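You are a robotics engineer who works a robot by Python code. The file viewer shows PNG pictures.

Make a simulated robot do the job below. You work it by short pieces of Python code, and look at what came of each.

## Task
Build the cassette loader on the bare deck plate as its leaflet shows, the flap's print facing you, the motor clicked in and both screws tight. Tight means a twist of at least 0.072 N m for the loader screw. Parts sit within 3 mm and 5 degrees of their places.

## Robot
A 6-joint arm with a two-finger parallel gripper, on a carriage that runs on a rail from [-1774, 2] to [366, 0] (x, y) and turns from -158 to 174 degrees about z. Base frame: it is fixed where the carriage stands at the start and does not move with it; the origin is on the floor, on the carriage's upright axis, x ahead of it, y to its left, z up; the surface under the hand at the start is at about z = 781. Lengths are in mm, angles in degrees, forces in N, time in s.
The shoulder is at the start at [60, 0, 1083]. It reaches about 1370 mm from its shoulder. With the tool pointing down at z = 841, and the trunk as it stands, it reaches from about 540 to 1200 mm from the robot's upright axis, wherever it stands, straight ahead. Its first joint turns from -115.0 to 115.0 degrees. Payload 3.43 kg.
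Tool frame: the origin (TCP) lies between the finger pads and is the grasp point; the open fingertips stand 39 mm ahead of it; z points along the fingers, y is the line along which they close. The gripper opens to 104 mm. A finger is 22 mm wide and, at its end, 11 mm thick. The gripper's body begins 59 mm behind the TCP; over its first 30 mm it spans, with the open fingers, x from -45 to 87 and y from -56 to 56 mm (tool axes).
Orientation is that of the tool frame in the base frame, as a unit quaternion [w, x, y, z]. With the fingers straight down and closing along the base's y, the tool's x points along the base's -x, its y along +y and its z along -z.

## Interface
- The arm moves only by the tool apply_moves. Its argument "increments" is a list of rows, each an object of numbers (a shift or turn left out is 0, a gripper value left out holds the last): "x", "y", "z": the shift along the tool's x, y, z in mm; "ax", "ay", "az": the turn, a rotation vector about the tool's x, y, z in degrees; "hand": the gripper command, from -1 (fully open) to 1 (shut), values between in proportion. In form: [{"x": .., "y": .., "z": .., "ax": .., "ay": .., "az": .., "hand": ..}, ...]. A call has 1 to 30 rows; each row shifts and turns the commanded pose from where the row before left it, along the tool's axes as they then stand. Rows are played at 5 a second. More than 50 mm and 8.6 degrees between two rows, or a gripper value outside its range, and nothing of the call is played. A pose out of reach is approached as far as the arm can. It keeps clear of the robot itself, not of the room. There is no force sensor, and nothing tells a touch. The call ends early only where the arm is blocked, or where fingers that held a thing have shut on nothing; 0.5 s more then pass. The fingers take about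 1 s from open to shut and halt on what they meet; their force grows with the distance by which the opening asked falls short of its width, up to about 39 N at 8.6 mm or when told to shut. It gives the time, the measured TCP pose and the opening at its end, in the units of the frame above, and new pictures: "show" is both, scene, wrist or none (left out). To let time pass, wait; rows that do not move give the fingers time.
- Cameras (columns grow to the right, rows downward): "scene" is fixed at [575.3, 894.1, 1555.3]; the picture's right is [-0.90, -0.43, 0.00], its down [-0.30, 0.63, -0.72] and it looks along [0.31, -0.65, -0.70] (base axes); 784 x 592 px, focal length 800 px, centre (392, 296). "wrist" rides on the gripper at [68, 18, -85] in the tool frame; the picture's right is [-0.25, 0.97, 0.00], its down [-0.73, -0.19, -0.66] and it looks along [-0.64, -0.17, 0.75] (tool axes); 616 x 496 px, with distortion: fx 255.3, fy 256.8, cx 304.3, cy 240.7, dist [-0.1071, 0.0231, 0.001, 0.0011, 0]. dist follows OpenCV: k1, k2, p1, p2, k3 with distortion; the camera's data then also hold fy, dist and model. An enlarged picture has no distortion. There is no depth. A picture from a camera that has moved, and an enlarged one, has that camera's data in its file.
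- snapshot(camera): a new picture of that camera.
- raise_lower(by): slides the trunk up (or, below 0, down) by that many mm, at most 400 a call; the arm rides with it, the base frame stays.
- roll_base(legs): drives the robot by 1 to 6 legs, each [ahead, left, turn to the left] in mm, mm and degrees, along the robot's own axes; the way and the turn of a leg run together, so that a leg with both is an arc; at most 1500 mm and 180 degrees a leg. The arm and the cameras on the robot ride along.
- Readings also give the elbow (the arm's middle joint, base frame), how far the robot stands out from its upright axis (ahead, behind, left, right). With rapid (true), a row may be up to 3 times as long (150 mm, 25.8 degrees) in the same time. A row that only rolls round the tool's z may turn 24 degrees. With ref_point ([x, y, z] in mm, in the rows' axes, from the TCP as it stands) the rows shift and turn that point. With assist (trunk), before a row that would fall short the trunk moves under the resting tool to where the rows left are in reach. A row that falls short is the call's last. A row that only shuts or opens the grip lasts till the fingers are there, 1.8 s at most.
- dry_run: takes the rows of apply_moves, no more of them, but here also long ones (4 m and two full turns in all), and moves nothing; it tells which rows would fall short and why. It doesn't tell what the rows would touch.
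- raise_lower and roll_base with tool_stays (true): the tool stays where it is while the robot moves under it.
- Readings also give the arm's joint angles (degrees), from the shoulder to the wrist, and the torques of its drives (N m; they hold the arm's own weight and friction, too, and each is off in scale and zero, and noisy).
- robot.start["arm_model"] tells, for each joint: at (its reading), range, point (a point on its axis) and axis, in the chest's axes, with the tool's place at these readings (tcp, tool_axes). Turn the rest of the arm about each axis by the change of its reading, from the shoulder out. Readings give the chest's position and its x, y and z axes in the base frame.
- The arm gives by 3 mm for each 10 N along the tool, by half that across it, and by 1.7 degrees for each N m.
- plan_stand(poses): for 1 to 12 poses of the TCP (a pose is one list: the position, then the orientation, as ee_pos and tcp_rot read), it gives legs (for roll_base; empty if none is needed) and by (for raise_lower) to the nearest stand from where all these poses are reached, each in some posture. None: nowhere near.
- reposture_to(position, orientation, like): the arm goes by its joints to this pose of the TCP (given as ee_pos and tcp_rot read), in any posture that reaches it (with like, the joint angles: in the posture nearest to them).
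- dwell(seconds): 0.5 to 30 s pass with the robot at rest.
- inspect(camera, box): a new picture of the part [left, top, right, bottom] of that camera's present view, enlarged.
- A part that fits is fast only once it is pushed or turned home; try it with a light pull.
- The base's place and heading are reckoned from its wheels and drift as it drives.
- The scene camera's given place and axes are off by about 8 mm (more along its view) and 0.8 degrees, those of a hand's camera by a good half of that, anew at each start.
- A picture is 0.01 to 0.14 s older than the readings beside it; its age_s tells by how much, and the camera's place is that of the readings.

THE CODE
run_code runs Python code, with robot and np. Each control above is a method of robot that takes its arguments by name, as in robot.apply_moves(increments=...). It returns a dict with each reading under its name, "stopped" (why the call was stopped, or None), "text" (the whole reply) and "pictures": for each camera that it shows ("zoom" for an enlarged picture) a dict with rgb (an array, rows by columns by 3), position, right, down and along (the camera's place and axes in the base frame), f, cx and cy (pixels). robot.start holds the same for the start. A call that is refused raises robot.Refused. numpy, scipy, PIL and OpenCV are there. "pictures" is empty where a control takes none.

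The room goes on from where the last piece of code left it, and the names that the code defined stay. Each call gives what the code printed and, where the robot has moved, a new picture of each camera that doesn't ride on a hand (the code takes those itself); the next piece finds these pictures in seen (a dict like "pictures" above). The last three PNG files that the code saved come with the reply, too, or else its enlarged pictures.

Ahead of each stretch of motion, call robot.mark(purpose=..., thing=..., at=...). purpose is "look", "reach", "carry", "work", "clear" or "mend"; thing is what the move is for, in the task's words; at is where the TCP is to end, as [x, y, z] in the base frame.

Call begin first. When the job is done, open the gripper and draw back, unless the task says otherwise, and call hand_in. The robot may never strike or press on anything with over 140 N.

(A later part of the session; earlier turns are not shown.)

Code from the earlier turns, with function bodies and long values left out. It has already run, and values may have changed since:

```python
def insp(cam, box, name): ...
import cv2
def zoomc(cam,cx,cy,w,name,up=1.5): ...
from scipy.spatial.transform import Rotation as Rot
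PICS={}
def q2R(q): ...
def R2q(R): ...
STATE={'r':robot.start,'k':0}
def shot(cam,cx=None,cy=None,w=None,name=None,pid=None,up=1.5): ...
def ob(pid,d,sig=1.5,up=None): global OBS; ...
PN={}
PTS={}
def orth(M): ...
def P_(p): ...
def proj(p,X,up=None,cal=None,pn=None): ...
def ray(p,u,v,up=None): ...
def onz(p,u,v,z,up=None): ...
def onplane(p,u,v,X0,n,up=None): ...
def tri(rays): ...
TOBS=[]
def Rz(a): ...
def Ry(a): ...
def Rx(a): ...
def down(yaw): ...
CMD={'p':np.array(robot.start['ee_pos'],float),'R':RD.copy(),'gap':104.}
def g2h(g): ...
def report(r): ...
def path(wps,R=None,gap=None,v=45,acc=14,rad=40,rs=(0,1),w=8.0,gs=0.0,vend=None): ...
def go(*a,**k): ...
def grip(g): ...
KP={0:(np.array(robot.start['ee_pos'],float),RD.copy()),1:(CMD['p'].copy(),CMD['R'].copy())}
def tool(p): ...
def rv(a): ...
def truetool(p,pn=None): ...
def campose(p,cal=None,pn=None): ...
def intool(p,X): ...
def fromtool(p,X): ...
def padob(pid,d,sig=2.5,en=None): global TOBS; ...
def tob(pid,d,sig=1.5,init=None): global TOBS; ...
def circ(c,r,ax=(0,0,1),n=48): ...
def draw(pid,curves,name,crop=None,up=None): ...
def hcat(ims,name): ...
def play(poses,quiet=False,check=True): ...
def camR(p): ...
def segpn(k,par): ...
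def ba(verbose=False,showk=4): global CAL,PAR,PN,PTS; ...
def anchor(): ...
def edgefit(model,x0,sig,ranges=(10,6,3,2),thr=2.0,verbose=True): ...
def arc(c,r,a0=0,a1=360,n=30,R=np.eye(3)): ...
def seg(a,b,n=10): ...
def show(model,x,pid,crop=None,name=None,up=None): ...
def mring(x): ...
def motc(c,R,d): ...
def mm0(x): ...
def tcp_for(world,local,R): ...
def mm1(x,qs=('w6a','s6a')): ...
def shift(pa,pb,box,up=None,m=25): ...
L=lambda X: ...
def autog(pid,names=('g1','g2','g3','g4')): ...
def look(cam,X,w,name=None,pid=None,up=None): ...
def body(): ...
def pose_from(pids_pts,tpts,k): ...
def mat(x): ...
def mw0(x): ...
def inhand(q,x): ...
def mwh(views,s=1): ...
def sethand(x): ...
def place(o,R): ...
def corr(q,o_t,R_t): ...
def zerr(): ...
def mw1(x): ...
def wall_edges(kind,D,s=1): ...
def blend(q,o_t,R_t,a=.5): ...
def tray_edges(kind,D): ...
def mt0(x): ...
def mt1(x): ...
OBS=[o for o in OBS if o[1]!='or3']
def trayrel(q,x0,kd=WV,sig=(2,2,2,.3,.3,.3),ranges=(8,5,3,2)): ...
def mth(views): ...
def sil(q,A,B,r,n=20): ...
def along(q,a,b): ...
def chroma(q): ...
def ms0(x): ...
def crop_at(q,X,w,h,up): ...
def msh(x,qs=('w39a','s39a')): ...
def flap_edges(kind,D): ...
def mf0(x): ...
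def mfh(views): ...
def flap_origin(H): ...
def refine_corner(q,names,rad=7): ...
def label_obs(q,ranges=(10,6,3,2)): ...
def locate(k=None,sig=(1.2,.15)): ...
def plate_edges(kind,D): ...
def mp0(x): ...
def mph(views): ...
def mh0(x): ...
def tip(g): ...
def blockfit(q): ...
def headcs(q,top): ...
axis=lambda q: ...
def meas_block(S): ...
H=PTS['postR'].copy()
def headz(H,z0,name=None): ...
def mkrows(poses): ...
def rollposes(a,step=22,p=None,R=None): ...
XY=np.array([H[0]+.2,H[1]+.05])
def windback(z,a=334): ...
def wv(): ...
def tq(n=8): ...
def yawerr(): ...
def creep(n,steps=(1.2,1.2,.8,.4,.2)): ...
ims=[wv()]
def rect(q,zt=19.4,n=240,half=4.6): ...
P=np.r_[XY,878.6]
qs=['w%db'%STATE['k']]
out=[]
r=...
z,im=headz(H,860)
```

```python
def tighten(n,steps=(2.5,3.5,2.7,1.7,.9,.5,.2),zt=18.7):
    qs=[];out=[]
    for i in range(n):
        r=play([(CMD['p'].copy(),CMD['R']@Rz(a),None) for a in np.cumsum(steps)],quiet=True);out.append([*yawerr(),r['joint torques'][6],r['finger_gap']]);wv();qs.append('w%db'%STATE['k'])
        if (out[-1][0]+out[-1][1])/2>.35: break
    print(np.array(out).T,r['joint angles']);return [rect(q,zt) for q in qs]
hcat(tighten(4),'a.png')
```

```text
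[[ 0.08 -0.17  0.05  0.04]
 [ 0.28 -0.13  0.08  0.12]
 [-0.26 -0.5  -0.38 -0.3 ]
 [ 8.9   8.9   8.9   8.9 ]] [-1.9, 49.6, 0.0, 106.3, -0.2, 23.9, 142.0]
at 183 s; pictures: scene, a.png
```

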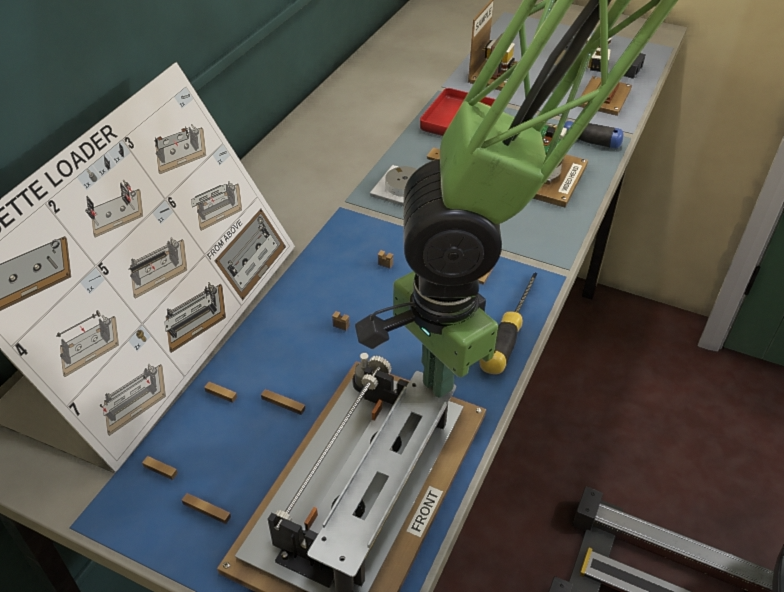

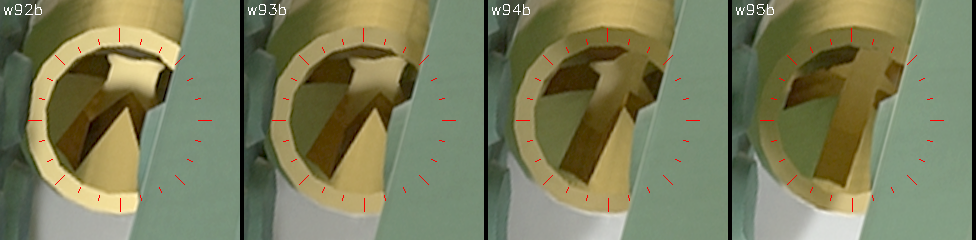

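```python
q0='w%db'%STATE['k'];P=CMD['p'].copy();R=CMD['R']
for dz in (3,6,9):
    r=play([(P-[0,0,dz-1.5],R,None),(P-[0,0,dz],R,None)]);wv();q='w%db'%STATE['k']
    s,c=shift(q0,q,(410,180,510,310));print('   head shift px',s,c,'-> mm',round(s[1]/10.3,2))
    if abs(s[1])>5: break
hcat([draw(x,[],None,(350,120,600,390)) for x in(q0,q)],'a.png')
```

```text
t 183.7 stopped None ee [769.5, 349.1, 878.9] err [-1.24 -2.39  3.3 ] rot err [-0.07 -0.16 -0.13] gap 8.9
  q [-1.9, 49.6, 0.0, 106.3, -0.1, 23.9, 142.0] tau [1.94, -57.59, -0.87, -5.82, 0.04, 0.34, -0.15] chest [-1.8, -0.9, 1082.3]
   head shift px [-0.12 -0.03] 1.0 -> mm -0.0
t 184.2 stopped None ee [769.4, 349.1, 878.9] err [-1.34 -2.39  6.3 ] rot err [-0.01 -0.26 -0.13] gap 8.9
  q [-1.9, 49.6, 0.0, 106.3, -0.1, 23.8, 142.0] tau [-1.43, -54.97, -1.32, -3.56, -0.07, 0.12, 0.06] chest [-0.2, -0.2, 1082.6]
   head shift px [-0.22  0.01] 1.0 -> mm 0.0
t 184.7 stopped None ee [769.4, 349.1, 878.8] err [-1.34 -2.39  9.2 ] rot err [-0.01 -0.26 -0.13] gap 8.9
  q [-1.9, 49.7, 0.0, 106.3, -0.2, 23.8, 142.1] tau [-0.35, -47.13, 0.65, -2.25, 0.21, -0.04, -0.19] chest [-0.5, -0.4, 1082.7]
   head shift px [-0.23  0.54] 0.99 -> mm 0.05
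at 185 s; pictures: scene, a.png
```

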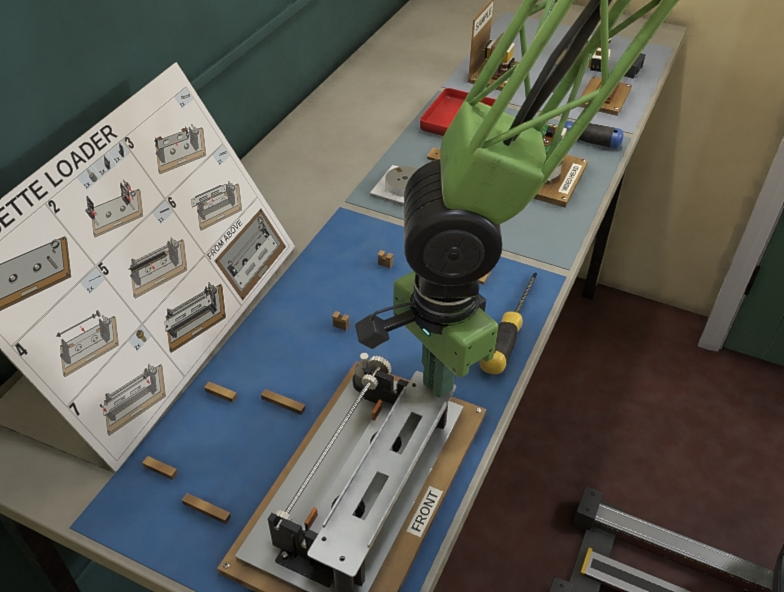

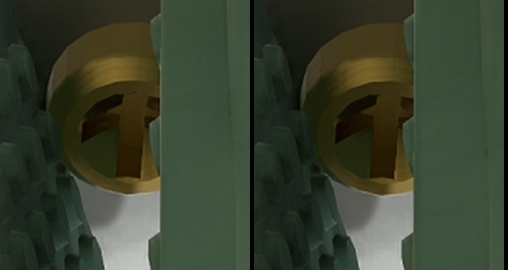

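```python
k=STATE['k'];KP[k]=(P.copy(),R.copy());print(k)
shot('wrist',380,150,330,None,'wPa',up=1.5);body_pid='s%dg'%k;look('scene',P+R@[0,-57,-93],130,None,body_pid);autog(body_pid,('gm1','gm2','gm3','gm4'))
def m(x): return [(q,fromtool(q,arc([x[0],x[1],18.7],r_,150,380,24))) for r_ in(3.6,2.85)]
x=edgefit(m,[0,0],[1,1],ranges=(8,4,2))
PTS['headR']=np.array([H[0],H[1],860.08]);ob(q,{'headR':tuple(proj(q,fromtool(q,[x[0],x[1],18.7]),1.2))},1.5)
play([(P-[0,0,dz],R,None) for dz in(6,3,0)])
print({n:proj('wPa',PTS[n],1.5).round() for n in('dR_pin','pinR','dO1','dO2','plFR','bsFR')})
draw('wPa',[],'a.png');
```

```text
98
s98g body screws {'gm1': (3.7, 2.4), 'gm2': (3.6, 2.0), 'gm3': (3.2, 2.0)}
edgefit [ 0.01 -0.09] sd [0.01 0.01] med px 0.1 n 45
t 185.5 stopped None ee [769.5, 349.1, 878.8] err [-1.24 -2.39  0.2 ] rot err [ 0.09 -0.2  -0.13] gap 8.9
  q [-1.9, 49.6, 0.0, 106.4, 0.0, 23.9, 141.8] tau [0.51, -65.16, -1.1, -8.27, 0.04, 0.23, -0.26] chest [0.2, -0.0, 1082.1]
{'dR_pin': array([303., 466.]), 'pinR': array([476., 278.]), 'dO1': array([315.,  72.]), 'dO2': array([385., 189.]), 'plFR': array([237., 568.]), 'bsFR': array([213., 602.])}
at 186 s; pictures: scene, a.png
```

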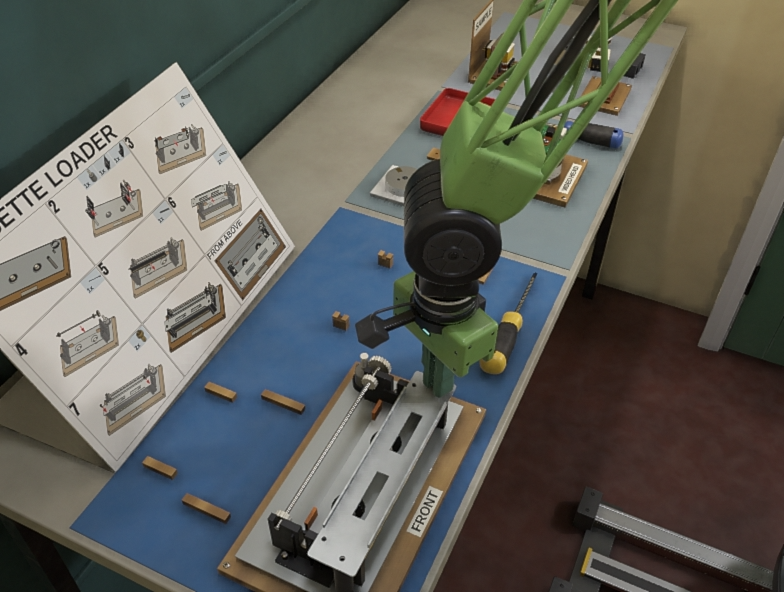

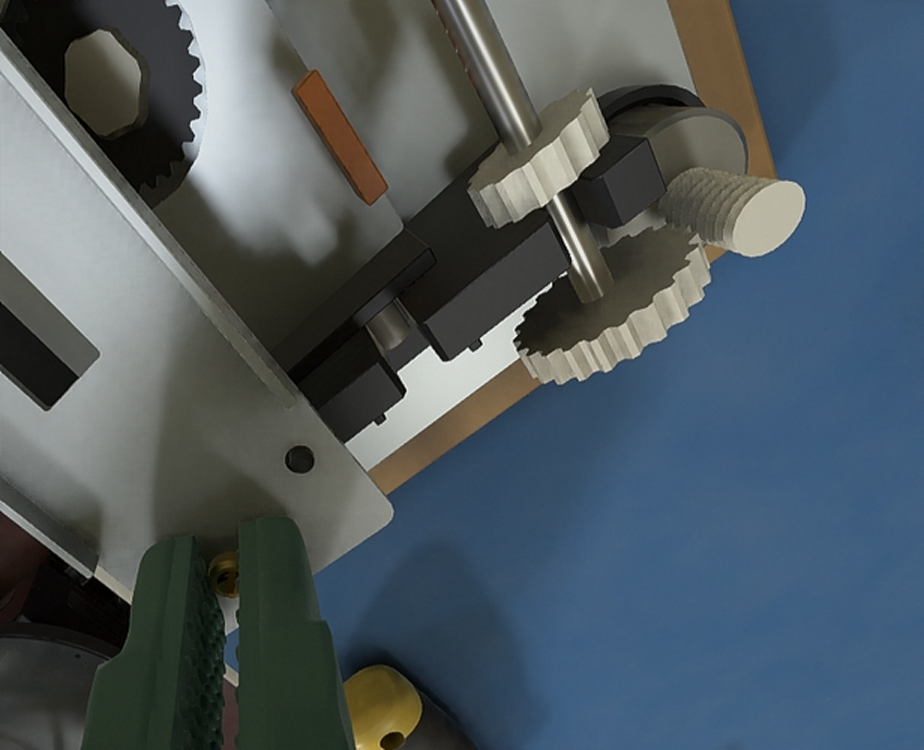

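```python
ob('wPa',dict(dO1=(316,69),dO2=(388,187),wormD=(768,218),dR_pin=(301,463)),1.5);PTS['wormD']=tri([ray('s26b',220,44),ray('wPa',768,218)])[0]
locate(98);print('tip z',fromtool('wPa',[0,0,tip(8.9)])[2],'plate',PTS['hR'][2])
OBS=[o for o in OBS if PICS[o[0]]['k']!=98];TOBS=[o for o in TOBS if PICS[o[0]]['k']!=98]
robot.mark(purpose='clear',thing='loader screw',at=(P+[0,0,25]).tolist())
play([(P+[0,0,.8],R,None),(P+[0,0,.8],R,15)])
S=PTS['sc1'].copy();S[2]=PTS['sc2'][2]/2+S[2]/2
robot.mark(purpose='reach',thing='loader screw',at=[float(S[0]),float(S[1]),813.2])
go([[P[0],P[1],912],[S[0],S[1]+120,900],[S[0],S[1],860],[S[0],S[1],826]],R=down(0),gap=15,rs=(.08,.88),rad=[20,50,22])
k=STATE['k'];print(k)
shot('wrist',340,200,220,'a.png','wQa',up=1.6);look('scene',[H[0],H[1],858],45,'b.png','sQa',up=.7);body()
```

```text
pose off 98 [-0.24 -0.16 -0.03 -0.12 -0.08  0.08] sd [0.05 0.09 0.15] cost 4.6 n 5 3
tip z 856.6722321847315 plate 855.7383927078049
t 186.3 stopped None ee [769.8, 349.5, 880.8] err [-0.94 -1.99  1.4 ] rot err [-0.01 -0.26 -0.13] gap 15.1
  q [-1.9, 49.5, 0.0, 106.3, -0.2, 24.0, 142.1] tau [-0.59, -63.84, -1.07, -8.11, 0.04, 0.29, -0.33] chest [0.3, -0.0, 1082.4]
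t 191.1 stopped None ee [813.8, 55.7, 826.0] err [-2.55 -0.77  0.  ] rot err [ 0.   -0.11 -0.34] gap 15.1
  q [20.2, 52.5, 0.0, 109.9, 0.1, 17.5, 2.7] tau [-1.17, -62.99, 0.03, -5.32, 0.14, 0.26, -0.21] chest [0.1, -0.1, 1082.5]
101
s101g body screws {'g1': (9.3, 2.4), 'g2': (9.0, 2.9), 'g3': (8.8, 2.4), 'g4': (8.4, 3.4)}
at 191 s; pictures: scene, a.png, b.png
```

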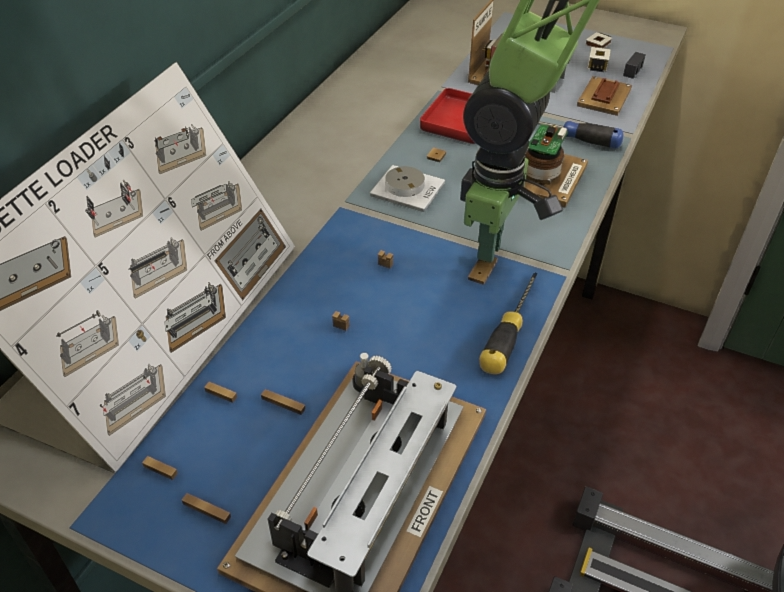

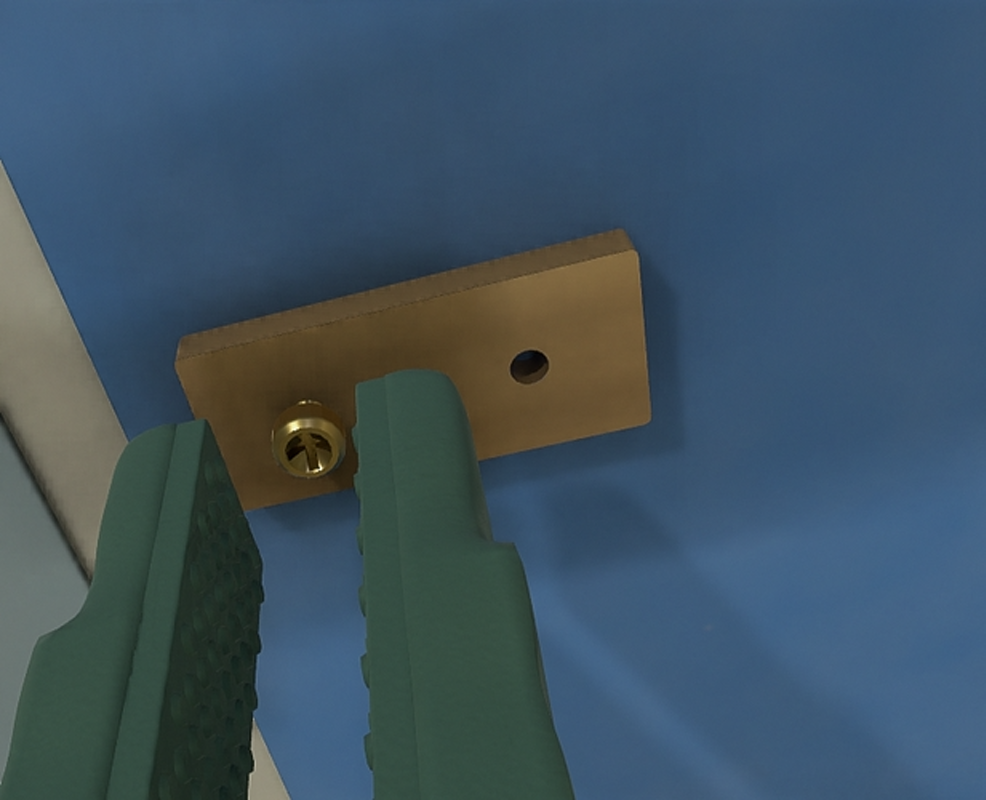

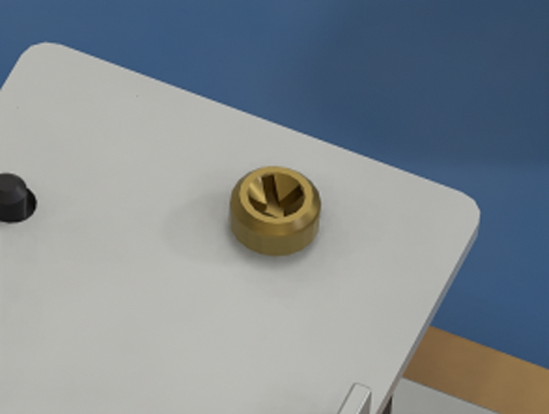

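```python
PTS['blk3']=np.array([804.25,98.5,787.7]);PTS['bh2']=np.r_[PTS['sc2'][:2],787.7]
ob('wQa',dict(sc1=(309,453),blk2=(173,362),blk3=(638,248),blk4=(652,422),bh2=(529.5,367)),1.2);locate()
HZ0=tip(9)-4.6
e=intool('wQa',S)-[0,0,HZ0];print(e,PN[101])
G=CMD['p']+CMD['R']@e+0.55*PN[101][:3]
go([G+[0,0,5],G],v=6,acc=3,rad=3)
def meas2():
    k=STATE['k'];q='w%da'%k;shot('wrist',340,200,220,None,q,up=1.6);body();qc=chroma(q);z=787.7
    def mod(qq): return lambda x:[(qq+'c',e+x) for e in(seg([828.2,82,z],[828.2,96,z],12),seg([806,98.5,z],[826,98.5,z],14),seg([806,42.6,z],[811,42.6,z],8),seg([804.25,45,z-6],[804.25,96,z-6],24))]
    chroma('wQa');b0=edgefit(mod('wQa'),np.zeros(3),[1,1,.6],ranges=(4,3,2),verbose=False);b=edgefit(mod(q),b0,[1,1,.6],ranges=(8,5,3,2),verbose=False)
    ob(q,{n:tuple(proj(q,PTS[n]+b-b0,1.6)) for n in('blk2','blk3','blk4','bh2')},.8);locate()
    e=intool(q,S)-[0,0,HZ0];print('head off',e);return e,q
e,q=meas2();draw(q,headcs(q,S),'a.png',crop_at(q,S,360,300,4),4);
```

```text
pose off 101 [-1.51  0.22 -0.06  0.09  0.01 -0.13] sd [0.15 0.09 0.26] cost 2.6 n 5 4
[-1.51 -0.26 12.93] [-1.51  0.22 -0.06  0.09  0.01 -0.13]
t 192.3 stopped None ee [815.5, 54.4, 812.3] err [-1.54 -1.92 -0.74] rot err [ 0.   -0.11 -0.34] gap 15.1
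  q [20.3, 53.6, 0.0, 109.7, 0.1, 16.6, 2.7] tau [-0.98, -64.69, -1.47, -4.86, 0.07, 0.38, -0.45] chest [0.3, -0.0, 1082.4]
s102g body screws {'g1': (11.3, 7.6), 'g2': (11.1, 8.4), 'g3': (10.9, 7.5), 'g4': (10.6, 8.3)}
pose off 102 [-1.9   0.06 -0.82  0.01  0.07 -0.03] sd [0.11 0.05 0.18] cost 2.1 n 4 4
head off [-1.24  0.08 -0.8 ]
at 192 s; pictures: scene, a.png
```

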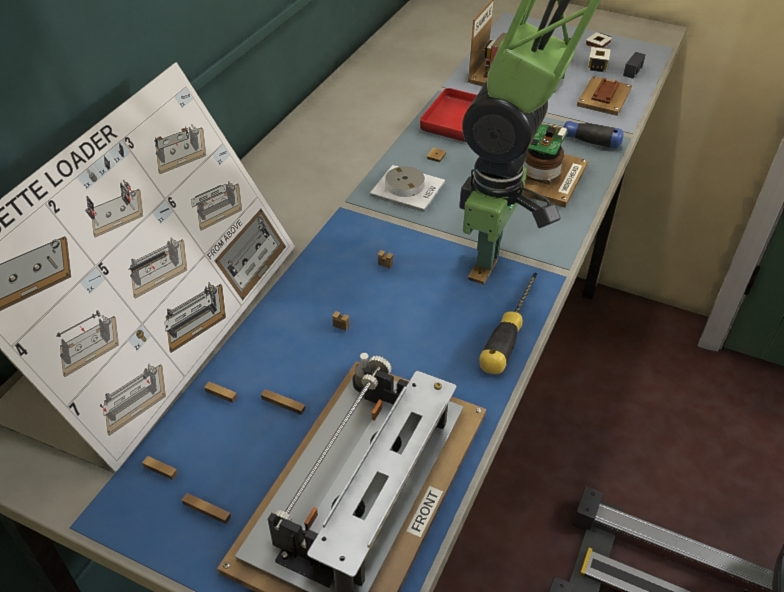

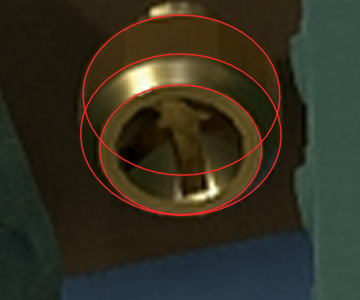

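```python
play([(CMD['p']+CMD['R']@(e*[1,1,.5])*f,CMD['R'],None) for f in(.4,.8)]);e,q=meas2()
assert abs(e[0])<.45 and abs(e[1])<.8
r=grip(4.5);assert 7<r['finger_gap']<10.5
G=CMD['p'].copy();Rg=CMD['R'];H=PTS['postL'].copy()
robot.mark(purpose='carry',thing='loader screw',at=[float(H[0]),float(H[1]),880.])
first=[(G+[0,0,h],Rg,None) for h in(1.5,4.5,9)]
keep=dict(CMD);CMD['p']=first[-1][0];ps=path([[G[0],G[1],912],[H[0]+.8,H[1],914],[H[0]+.8,H[1],890.5]],R=down(122),rs=(.08,.92),rad=[55,16],v=42,acc=12,vend=7);CMD.update(keep)
play(first+ps)
k=STATE['k'];print(k)
shot('wrist',330,190,270,'a.png','wRa',up=1.7);look('scene',H+[8,0,8],70,'b.png','sRa',up=1);
```

```text
t 193.0 stopped None ee [816.5, 54.7, 812.8] err [-1.53 -1.68 -0.56] rot err [ 0.   -0.11 -0.34] gap 15.1
  q [20.3, 53.6, 0.0, 109.5, 0.1, 16.8, 2.6] tau [-0.7, -62.89, -0.37, -5.73, 0.18, 0.07, -0.35] chest [0.2, -0.1, 1082.4]
s103g body screws {'g1': (8.2, 4.3), 'g2': (8.0, 4.9), 'g3': (7.9, 4.3), 'g4': (7.4, 4.9)}
pose off 103 [-1.3  -0.27 -0.68  0.02  0.08 -0.03] sd [0.11 0.05 0.18] cost 1.5 n 4 4
head off [ 0.36  0.35 -0.34]
t 193.6 stopped None ee [816.4, 55.0, 813.6] err [-1.63 -1.38  0.24] rot err [ 0.   -0.11 -0.34] gap 9.0
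  q [20.3, 53.6, 0.0, 109.5, 0.1, 16.9, 2.6] tau [-0.64, -64.68, 0.08, -4.21, 0.2, 0.08, -0.25] chest [0.2, -0.0, 1082.4]
t 199.3 stopped None ee [772.4, 577.0, 891.9] err [ 1.22 -2.08  1.4 ] rot err [ 0.04 -0.16 -0.31] gap 9.0
  q [-15.0, 54.6, 0.0, 88.0, -0.1, 37.2, -83.8] tau [-1.35, -69.68, -2.19, -9.63, 0.22, 0.19, 0.02] chest [0.2, -0.1, 1082.5]
105
at 199 s; pictures: scene, a.png, b.png
```

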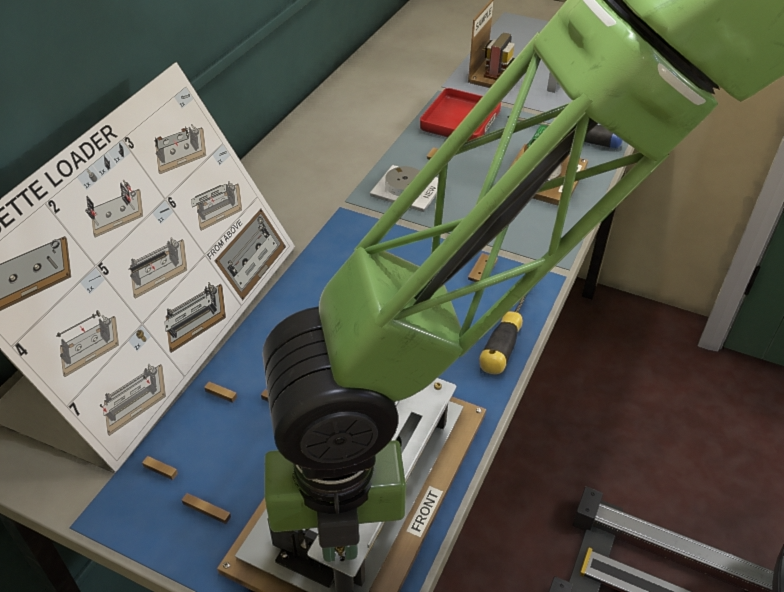

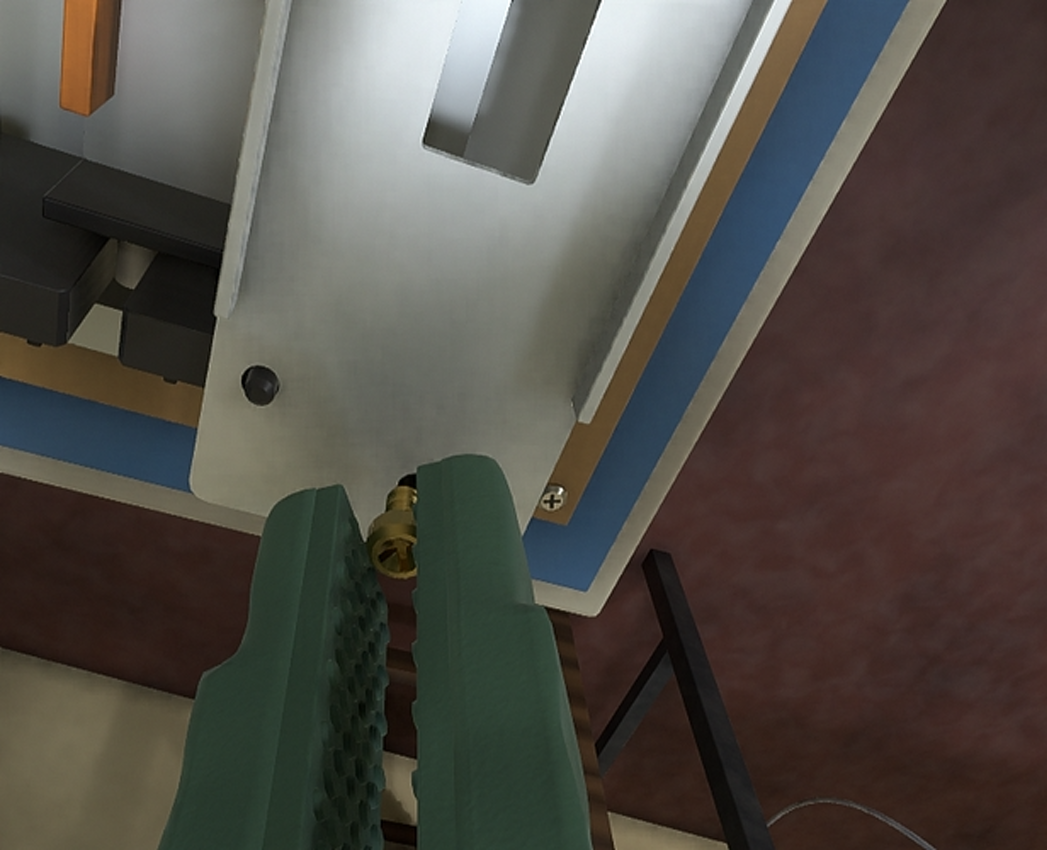

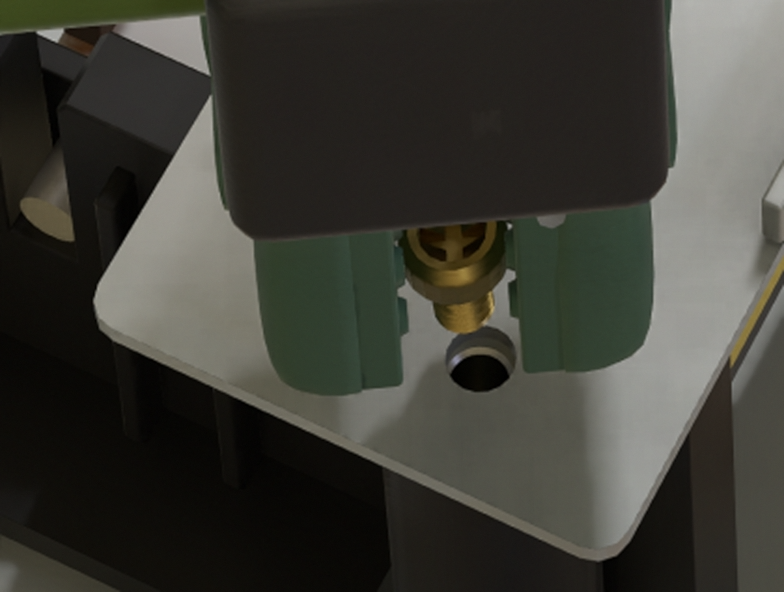

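```python
hL=onz('sRa',480,359,855.75);print('plate hole - post',hL-H)
PTS['sl1']=hL+[12.68,69.83-113.95,0];PTS['sl2']=hL+[-.98,69.83-113.95,0]
ob('wRa',dict(bsFL=(552,500),dL_pin=(259,392),sl1=(421,148),sl2=(534,186)),1.2)
padob('sRa',{(-1,-1,'zt'):(403,386),(-1,1,'zt'):(526,373)},1.5,'e9');locate()
top,e=tri([ray('sRa',453,233),ray('wRa',398,555)]);print('head in tool',intool('wRa',top),e,'hole in tool',intool('wRa',hL),'post',intool('wRa',H))
HT=intool('wRa',top)
cs=headcs('',top)+[circ(top-[0,0,13.3],2.4),(circ(hL,2.8),(0,255,0))]
hcat([draw('wRa',cs,None,crop_at('wRa',top-[0,0,9],300,400,5),5),draw('sRa',cs,None,crop_at('sRa',top-[0,0,9],300,400,1.8),1.8)],'a.png')
```

```text
plate hole - post [ 0.21 -0.65  2.49]
pose off 105 [ 1.44 -1.22  1.21  0.09 -0.08 -0.09] sd [0.1  0.08 0.15] cost 9.2 n 4 2
head in tool [ 0.37 -0.14 17.89] [0.15671742944854813, 0.15671742944853065] hole in tool [-1.53  1.49 35.96] post [-2.19  1.33 38.44]
at 199 s; pictures: a.png
```

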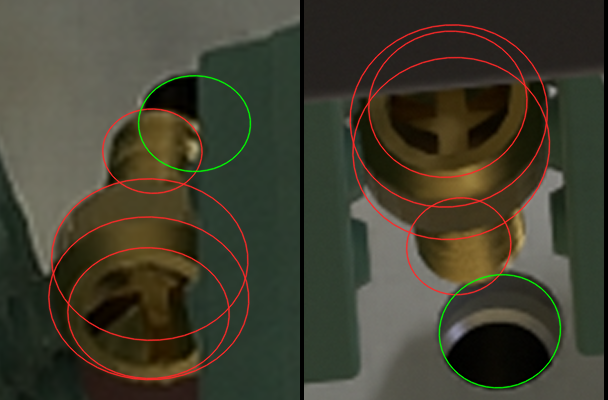

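```python
Rg=CMD['R'];P1=CMD['p']+Rg@np.array([-2.0,.95,2.6])
play([(CMD['p']+(P1-CMD['p'])*f,Rg,None) for f in(.35,.75,1)])
def meas3(name=None):
    k=STATE['k'];q='w%da'%k;s='s%da'%k;shot('wrist',330,190,270,None,q,up=1.7);look('scene',H+[8,0,8],70,None,s,up=1);PN[k]=PN[105]*.5
    d={}
    for n in('bsFL','dL_pin','sl1','sl2'):
        o=[o for o in OBS if o[0]=='wRa' and o[1]==n][0];u,v=int(o[2]),int(o[3]);T=PICS['wRa']['rgb'][v-9:v+10,u-9:u+10];a,b=proj(q,PTS[n]).astype(int)
        r=cv2.matchTemplate(PICS[q]['rgb'][b-23:b+24,a-23:a+24],T,cv2.TM_CCOEFF_NORMED);r2=cv2.resize(r,None,fx=8,fy=8,interpolation=cv2.INTER_CUBIC);j,i=np.unravel_index(r2.argmax(),r2.shape)
        if r.max()>.8: d[n]=((a-14+(i+.5)/8-.5+o[2]-u)*1.7-.5,(b-14+(j+.5)/8-.5+o[3]-v)*1.7-.5)
    ob(q,d,1.2);sh,c=shift('sRa',s,(250,300,400,400),m=50)
    padob(s,{(-1,-1,'zt'):tuple(np.array((403,386))+sh)},1.5,'e9');locate();print(list(d),c,'hole',intool(q,hL),'post',intool(q,H))
    if name: hcat([draw(q,[(circ(hL,2.8),(0,255,0))],None,crop_at(q,hL+[0,0,6],300,360,5),5),draw(s,[],None,crop_at(s,hL+[0,0,6],300,360,1.8),1.8)],name)
    return q
q=meas3('a.png')
```

```text
t 200.3 stopped None ee [771.0, 578.1, 887.7] err [ 1.69 -2.17 -0.2 ] rot err [-0.06 -0.1  -0.31] gap 9.0
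  q [-15.2, 54.8, 0.0, 88.1, -0.1, 36.9, -83.6] tau [0.14, -70.93, -1.09, -10.25, 0.09, 0.07, -0.36] chest [0.2, -0.1, 1082.4]
pose off 106 [ 2.05 -2.16  3.91 -0.09 -0.11 -0.34] sd [0.13 0.13 0.33] cost 33.9 n 4 1
['bsFL', 'dL_pin', 'sl1', 'sl2'] 0.73 hole [-0.76  0.52 36.06] post [-1.43  0.36 38.55]
at 200 s; pictures: scene, a.png
```

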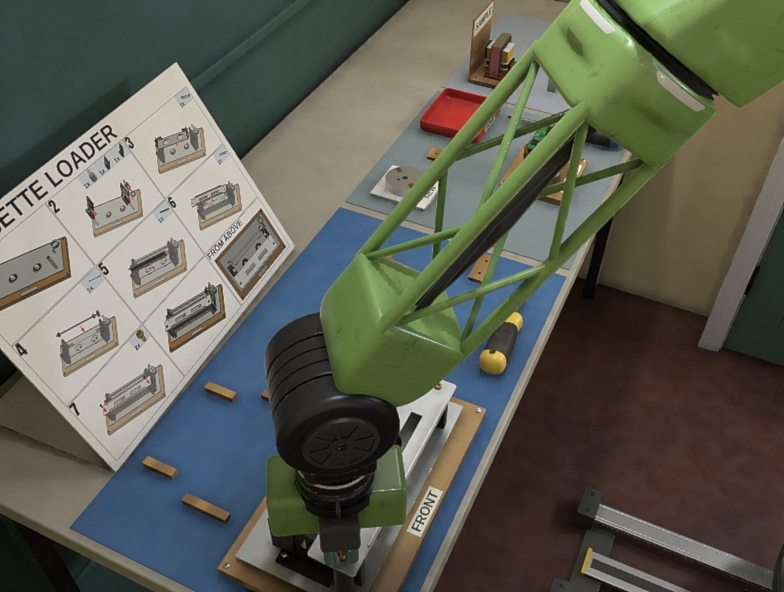

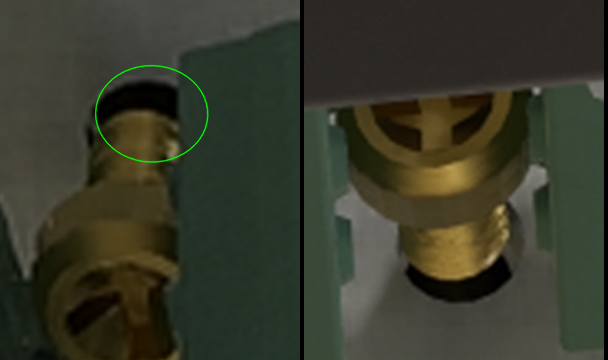

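```python
sh,c=shift('sRa','s106a',(350,240,560,298),m=50);print(sh,c)
padob('s106a',{(-1,-1,'zt'):tuple(np.array((403,386))+sh),(-1,1,'zt'):tuple(np.array((526,373))+sh)},1.5,'e9');locate()
print('hole',intool(q,hL),'post',intool(q,H))
```

```text
[13.31 46.36] 0.92
pose off 106 [ 1.48 -1.03 -0.04  0.09 -0.04 -0.13] sd [0.1  0.08 0.14] cost 8.7 n 4 2
hole [ 0.62  0.65 32.11] post [-0.04  0.49 34.6 ]
at 200 s; pictures: none, as the robot has not moved
```

```python
P0=CMD['p'].copy();dxy=(Rg@[-.4,.55,0])[:2]
play([(np.r_[P0[:2]+f*dxy,z],Rg,None) for f,z in((.2,887),(.4,885.9),(.7,884.7),(1,883.3),(1,881.8),(1,880.4),(1,879.4))])
shot('wrist',287,225,80,None,'wSb',up=1.2);look('scene',H+[0,0,8],60,None,'sSa',up=1.5)
top=np.r_[H[:2],863.3]
hcat([draw('sSa',headcs('',top),None,crop_at('sSa',top-[0,0,3],400,360,1.5)),draw('wSb',[],None,(170,60,570,420))],'a.png')
```

```text
t 201.7 stopped None ee [770.7, 577.7, 881.8] err [ 2.07 -2.62  2.4 ] rot err [ 0.14 -0.21 -0.31] gap 9.0
  q [-15.2, 55.2, 0.0, 88.3, -0.1, 36.2, -83.6] tau [-0.35, -67.24, -0.04, -8.47, 0.3, 0.33, -0.23] chest [0.1, -0.1, 1082.5]
at 202 s; pictures: scene, a.png
```

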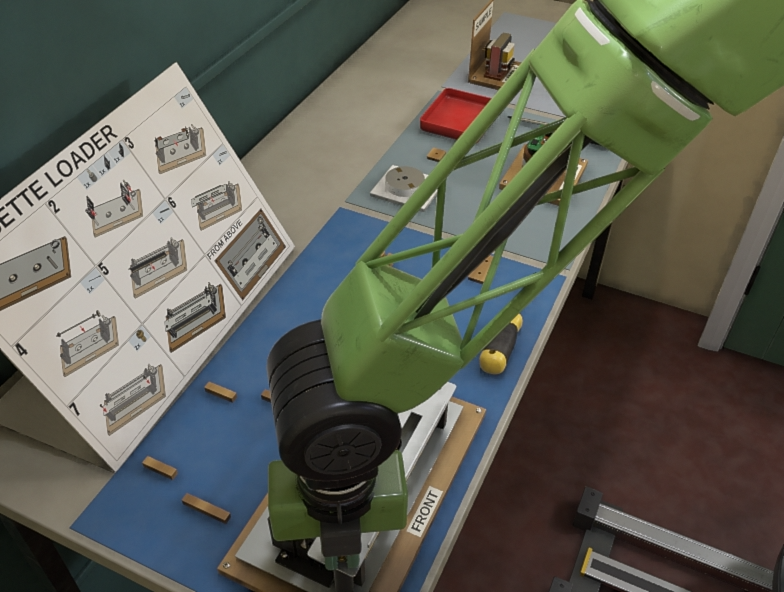

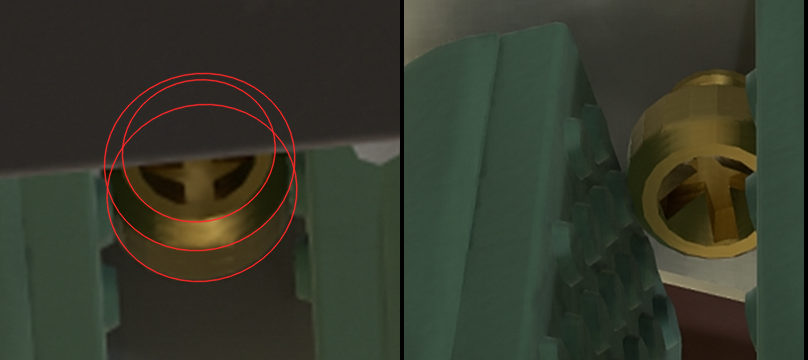

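```python
robot.mark(purpose='work',thing='loader screw',at=[float(H[0]),float(H[1]),878.6])
off=np.array([.37,-.1,0]);AX=CMD['p']+Rg@off
us=np.cumsum([.5]+[1]*22+[.5]);us=us/us[-1]
play([(AX-Rg@Rz(180*f)@off-[0,0,.2*f],Rg@Rz(180*f),None) for f in us])
z,im=headz(H,863);ims=[im[40:330,40:360],wv()];hcat(ims,'a.png');print(AX)
```

```text
t 206.9 stopped None ee [770.2, 577.4, 880.9] err [ 1.01 -2.39  1.7 ] rot err [-0.1   0.06 -0.41] gap 9.0
  q [-15.1, 55.3, 0.0, 88.1, 0.0, 36.6, 96.3] tau [-0.85, -70.37, -0.35, -9.18, 0.12, 0.27, -0.35] chest [0.2, -0.1, 1082.4]
head top z 862.75
[768.91 580.05 879.4 ]
at 207 s; pictures: scene, a.png
```

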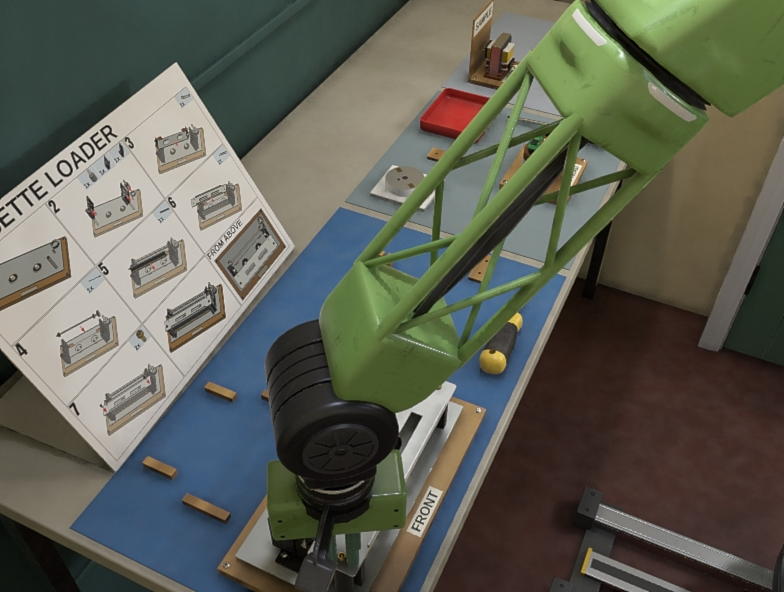

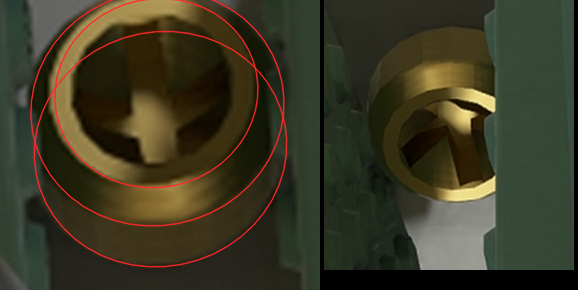

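```python
play(rollposes(71));XY=AX[:2].copy();ZH=862.74
windback(879.8);im=wv()
def headoff(zt):
    q='w%db'%STATE['k']
    return edgefit(lambda x:[(q,fromtool(q,arc([x[0],x[1],zt],r_,150,380,24))) for r_ in(3.6,2.85)],[0,0],[1,1],ranges=(10,6,3,2),verbose=False)
print(headoff(879.8-ZH));q='w%db'%STATE['k'];draw(q,[(fromtool(q,circ([0,0,879.8-ZH],3.6)),(0,255,0))],'a.png',(300,100,650,420));
```

```text
t 208.2 stopped None ee [771.1, 577.2, 879.5] err [ 1.91 -2.59  0.3 ] rot err [-0.05 -0.15 -0.59] gap 9.0
  q [-15.2, 55.3, 0.0, 88.3, -0.3, 36.3, 167.7] tau [1.29, -70.64, -0.57, -9.33, 0.27, 0.31, -0.47] chest [0.2, -0.0, 1082.4]
t 213.2 stopped None ee [770.5, 577.9, 881.4] err [ 1.59 -2.15  1.6 ] rot err [ 0.32 -0.4  -0.18] gap 14.2
  q [-15.2, 55.2, 0.0, 88.3, 0.0, 36.1, -167.0] tau [-0.3, -69.23, -1.63, -8.25, 0.33, 0.1, -0.25] chest [0.0, -0.1, 1082.5]
[0.93 0.34]
at 213 s; pictures: scene, a.png
```

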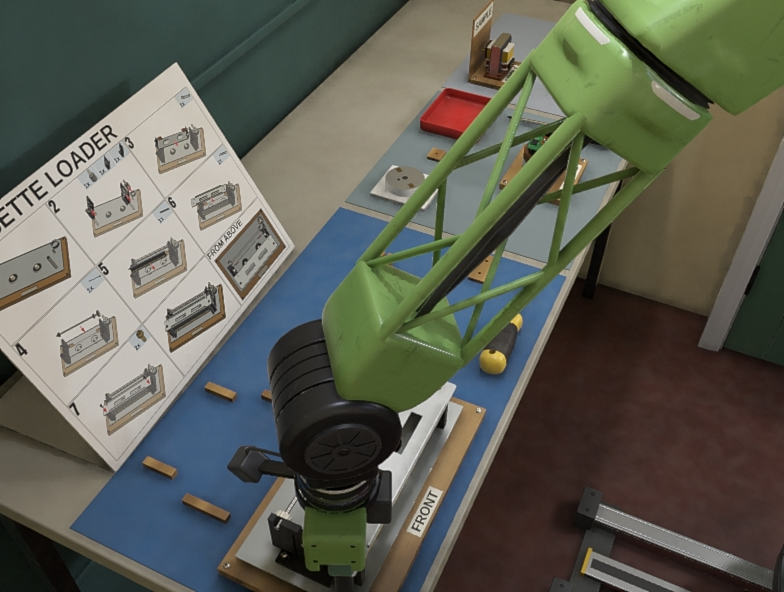

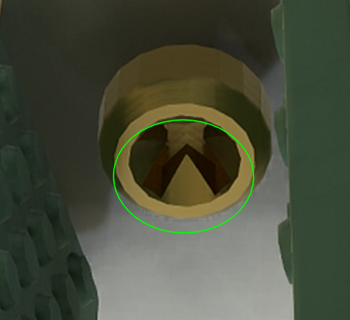

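```python
ims=[]
for i in range(3):
    r=grip(4.5);assert 8<r['finger_gap']<10;ims.append(wv()[:,30:230]);print('   off',headoff(CMD['p'][2]-ZH))
    r=play(rollposes(334));ims.append(wv()[:,30:230]);assert 8<r['finger_gap']<10
    ZH-=.742
    windback(879.2 if i<2 else 878.9)
ims.append(wv());print(headoff(CMD['p'][2]-ZH))
hcat(ims,'a.png')
```

```text
t 213.7 stopped None ee [770.6, 577.9, 880.9] err [ 1.69 -2.15  1.1 ] rot err [ 0.14 -0.09 -0.4 ] gap 8.7
  q [-15.1, 55.3, 0.0, 88.2, 0.0, 36.4, -166.9] tau [-0.17, -69.43, -1.11, -11.22, -0.03, 0.16, -0.27] chest [0.2, -0.1, 1082.4]
   off [0.34 0.04]
t 218.0 stopped None ee [770.4, 577.9, 879.7] err [ 1.49 -2.15 -0.1 ] rot err [ 0.31 -0.11 -0.59] gap 8.7
  q [-15.1, 55.3, 0.0, 88.3, 0.3, 36.1, 167.0] tau [-0.26, -71.98, -1.41, -8.63, 0.14, 0.8, -0.54] chest [1.6, 0.5, 1082.7]
t 223.0 stopped None ee [769.5, 578.7, 880.1] err [ 0.59 -1.35  0.9 ] rot err [ 0.02 -0.11 -0.18] gap 14.0
  q [-15.2, 55.3, 0.0, 88.3, -0.3, 36.3, -166.6] tau [0.27, -69.82, -0.42, -8.28, 0.37, 0.2, -0.28] chest [1.4, 0.3, 1082.7]
t 223.5 stopped None ee [769.6, 578.1, 879.9] err [ 0.69 -1.95  0.7 ] rot err [-0.09 -0.14 -0.18] gap 9.0
  q [-15.2, 55.3, 0.0, 88.3, -0.3, 36.3, -166.6] tau [-0.31, -69.56, -0.21, -8.06, 0.2, 0.13, -0.24] chest [1.4, 0.4, 1082.7]
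   off [0.42 0.3 ]
t 227.8 stopped None ee [769.0, 577.2, 878.7] err [ 0.09 -2.85 -0.5 ] rot err [-0.05 -0.15 -0.69] gap 8.5
  q [-15.2, 55.4, 0.0, 88.3, -0.3, 36.2, 167.8] tau [-1.41, -69.51, -2.18, -9.78, 0.21, 0.19, -0.36] chest [1.4, 0.4, 1082.7]
t 232.8 stopped None ee [769.6, 577.5, 878.3] err [ 0.69 -2.55 -0.9 ] rot err [ 0.11  0.02 -0.18] gap 13.9
  q [-15.1, 55.3, 0.0, 88.3, 0.2, 36.4, -167.2] tau [0.79, -68.61, -1.94, -11.4, 0.12, 0.12, -0.21] chest [1.4, 0.4, 1082.7]
t 233.3 stopped None ee [769.6, 577.3, 878.1] err [ 0.69 -2.75 -1.1 ] rot err [ 0.11  0.02 -0.51] gap 8.9
  q [-15.1, 55.3, 0.0, 88.3, 0.2, 36.4, -166.8] tau [-1.68, -69.84, -1.37, -10.22, 0.15, 0.1, -0.18] chest [1.4, 0.4, 1082.7]
   off [0.33 0.24]
t 237.6 stopped None ee [769.7, 577.1, 879.2] err [ 0.79 -2.95  0.  ] rot err [-0.21 -0.1  -0.59] gap 8.9
  q [-15.2, 55.4, 0.0, 88.2, -0.3, 36.5, 167.7] tau [-0.84, -69.79, -1.4, -10.55, 0.04, -0.1, -0.24] chest [1.4, 0.4, 1082.8]
t 242.6 stopped None ee [769.9, 576.8, 879.0] err [ 0.99 -3.25  0.1 ] rot err [ 0.02 -0.11 -0.51] gap 14.0
  q [-15.1, 55.3, 0.0, 88.4, 0.0, 36.2, -166.8] tau [-1.18, -69.45, -0.6, -9.81, 0.27, 0.06, -0.27] chest [1.4, 0.3, 1082.7]
[ 0.64 -0.39]
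at 243 s; pictures: scene, a.png
```

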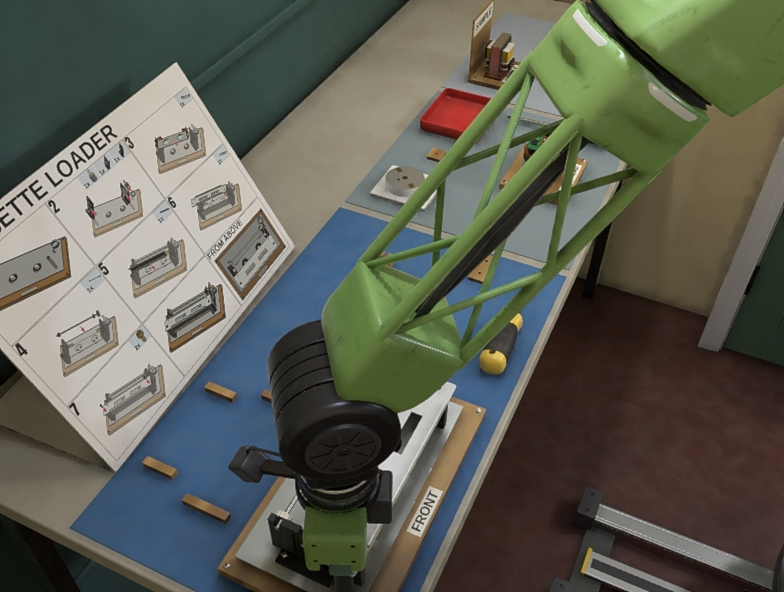

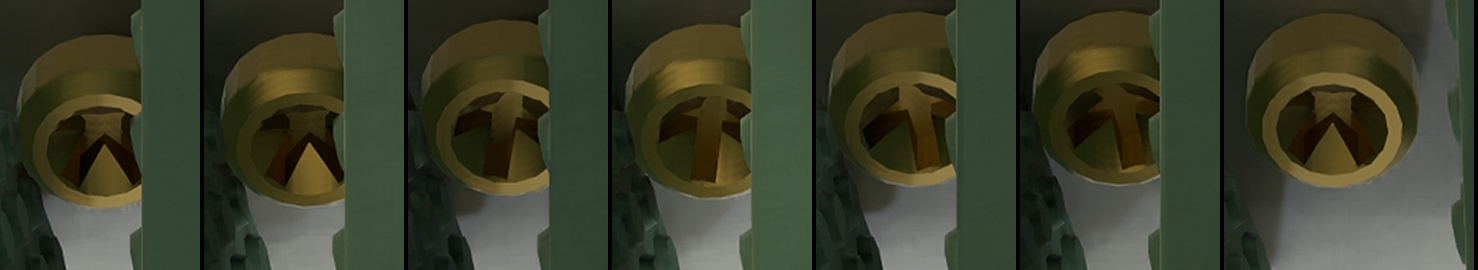

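```python
print(CMD, XY, H)
r=robot.snapshot(camera='wrist'); print(r['text'][:1500])
```

```text
{'p': array([768.91, 580.05, 878.9 ]), 'R': array([[ 0.91,  0.42, -0.  ],
       [ 0.42, -0.91,  0.  ],
       [ 0.  ,  0.  , -1.  ]]), 'gap': 14} [768.91 580.05] [770.38 579.08 853.26]
taken
at 243 s; pictures: none, as the robot has not moved
```

```python
robot.mark(purpose='work',thing='loader screw',at=[float(XY[0]),float(XY[1]),878.5])
play([(np.r_[XY,878.5],CMD['R'],None)]*2)
grip(0)
wv();q0='w%db'%STATE['k'];i0=rect(q0,18.7)
play(rollposes(190,20))
wv();q1='w%db'%STATE['k'];i1=rect(q1,18.7)
print(STATE['r']['joint angles'])
hcat([i0,i1],'a.png')
```

```text
t 243.3 stopped None ee [770.2, 577.4, 878.9] err [ 1.29 -2.65  0.4 ] rot err [-0.09 -0.14 -0.4 ] gap 14.0
  q [-15.1, 55.4, 0.0, 88.2, 0.0, 36.3, -166.7] tau [0.97, -69.79, -1.26, -9.9, 0.33, -0.03, -0.29] chest [1.4, 0.3, 1082.7]
t 244.1 stopped None ee [770.0, 577.6, 878.7] err [ 1.09 -2.45  0.2 ] rot err [-0.09 -0.14 -0.4 ] gap 8.6
  q [-15.1, 55.4, 0.0, 88.3, 0.0, 36.3, -166.8] tau [1.16, -70.67, -1.33, -10.14, -0.08, 0.19, -0.36] chest [1.4, 0.4, 1082.7]
t 246.8 stopped None ee [770.3, 577.8, 878.5] err [ 1.39 -2.25  0.  ] rot err [ 0.29 -0.42 -0.75] gap 8.6
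  q [-15.2, 55.3, 0.0, 88.4, -0.3, 35.8, 24.0] tau [-0.78, -72.25, -2.25, -7.67, 0.42, 1.09, -0.35] chest [1.6, 0.5, 1082.7]
[-15.2, 55.3, 0.0, 88.4, -0.3, 35.8, 24.0]
at 247 s; pictures: scene, a.png
```

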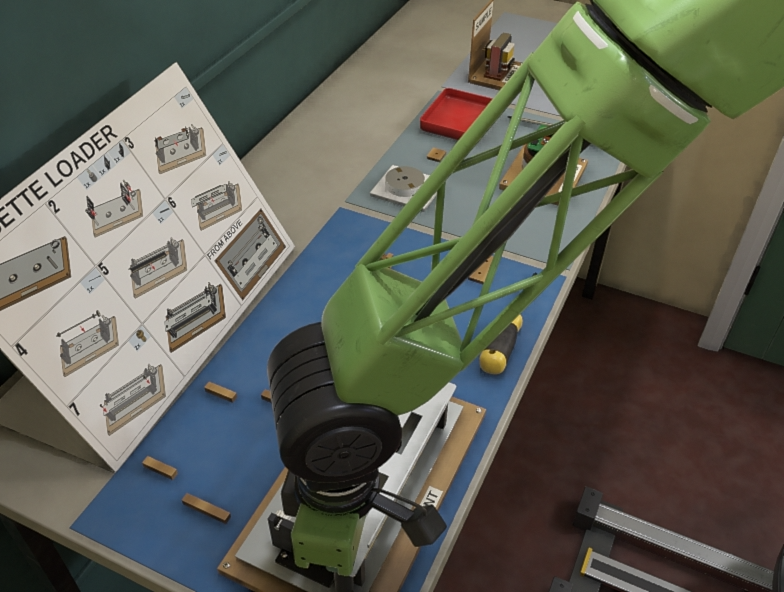

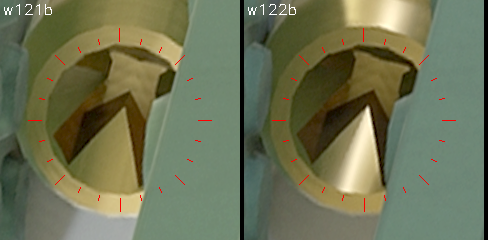

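```python
hcat(tighten(5),'a.png')
```

```text
[[-0.4  -0.31 -0.24 -0.23 -0.19]
 [-0.48 -0.4  -0.32 -0.24 -0.13]
 [-0.19 -0.25 -0.38 -0.34 -0.29]
 [ 8.6   8.6   8.6   8.6   8.6 ]] [-15.2, 55.3, 0.0, 88.4, -0.1, 36.0, 83.1]
at 255 s; pictures: scene, a.png
```

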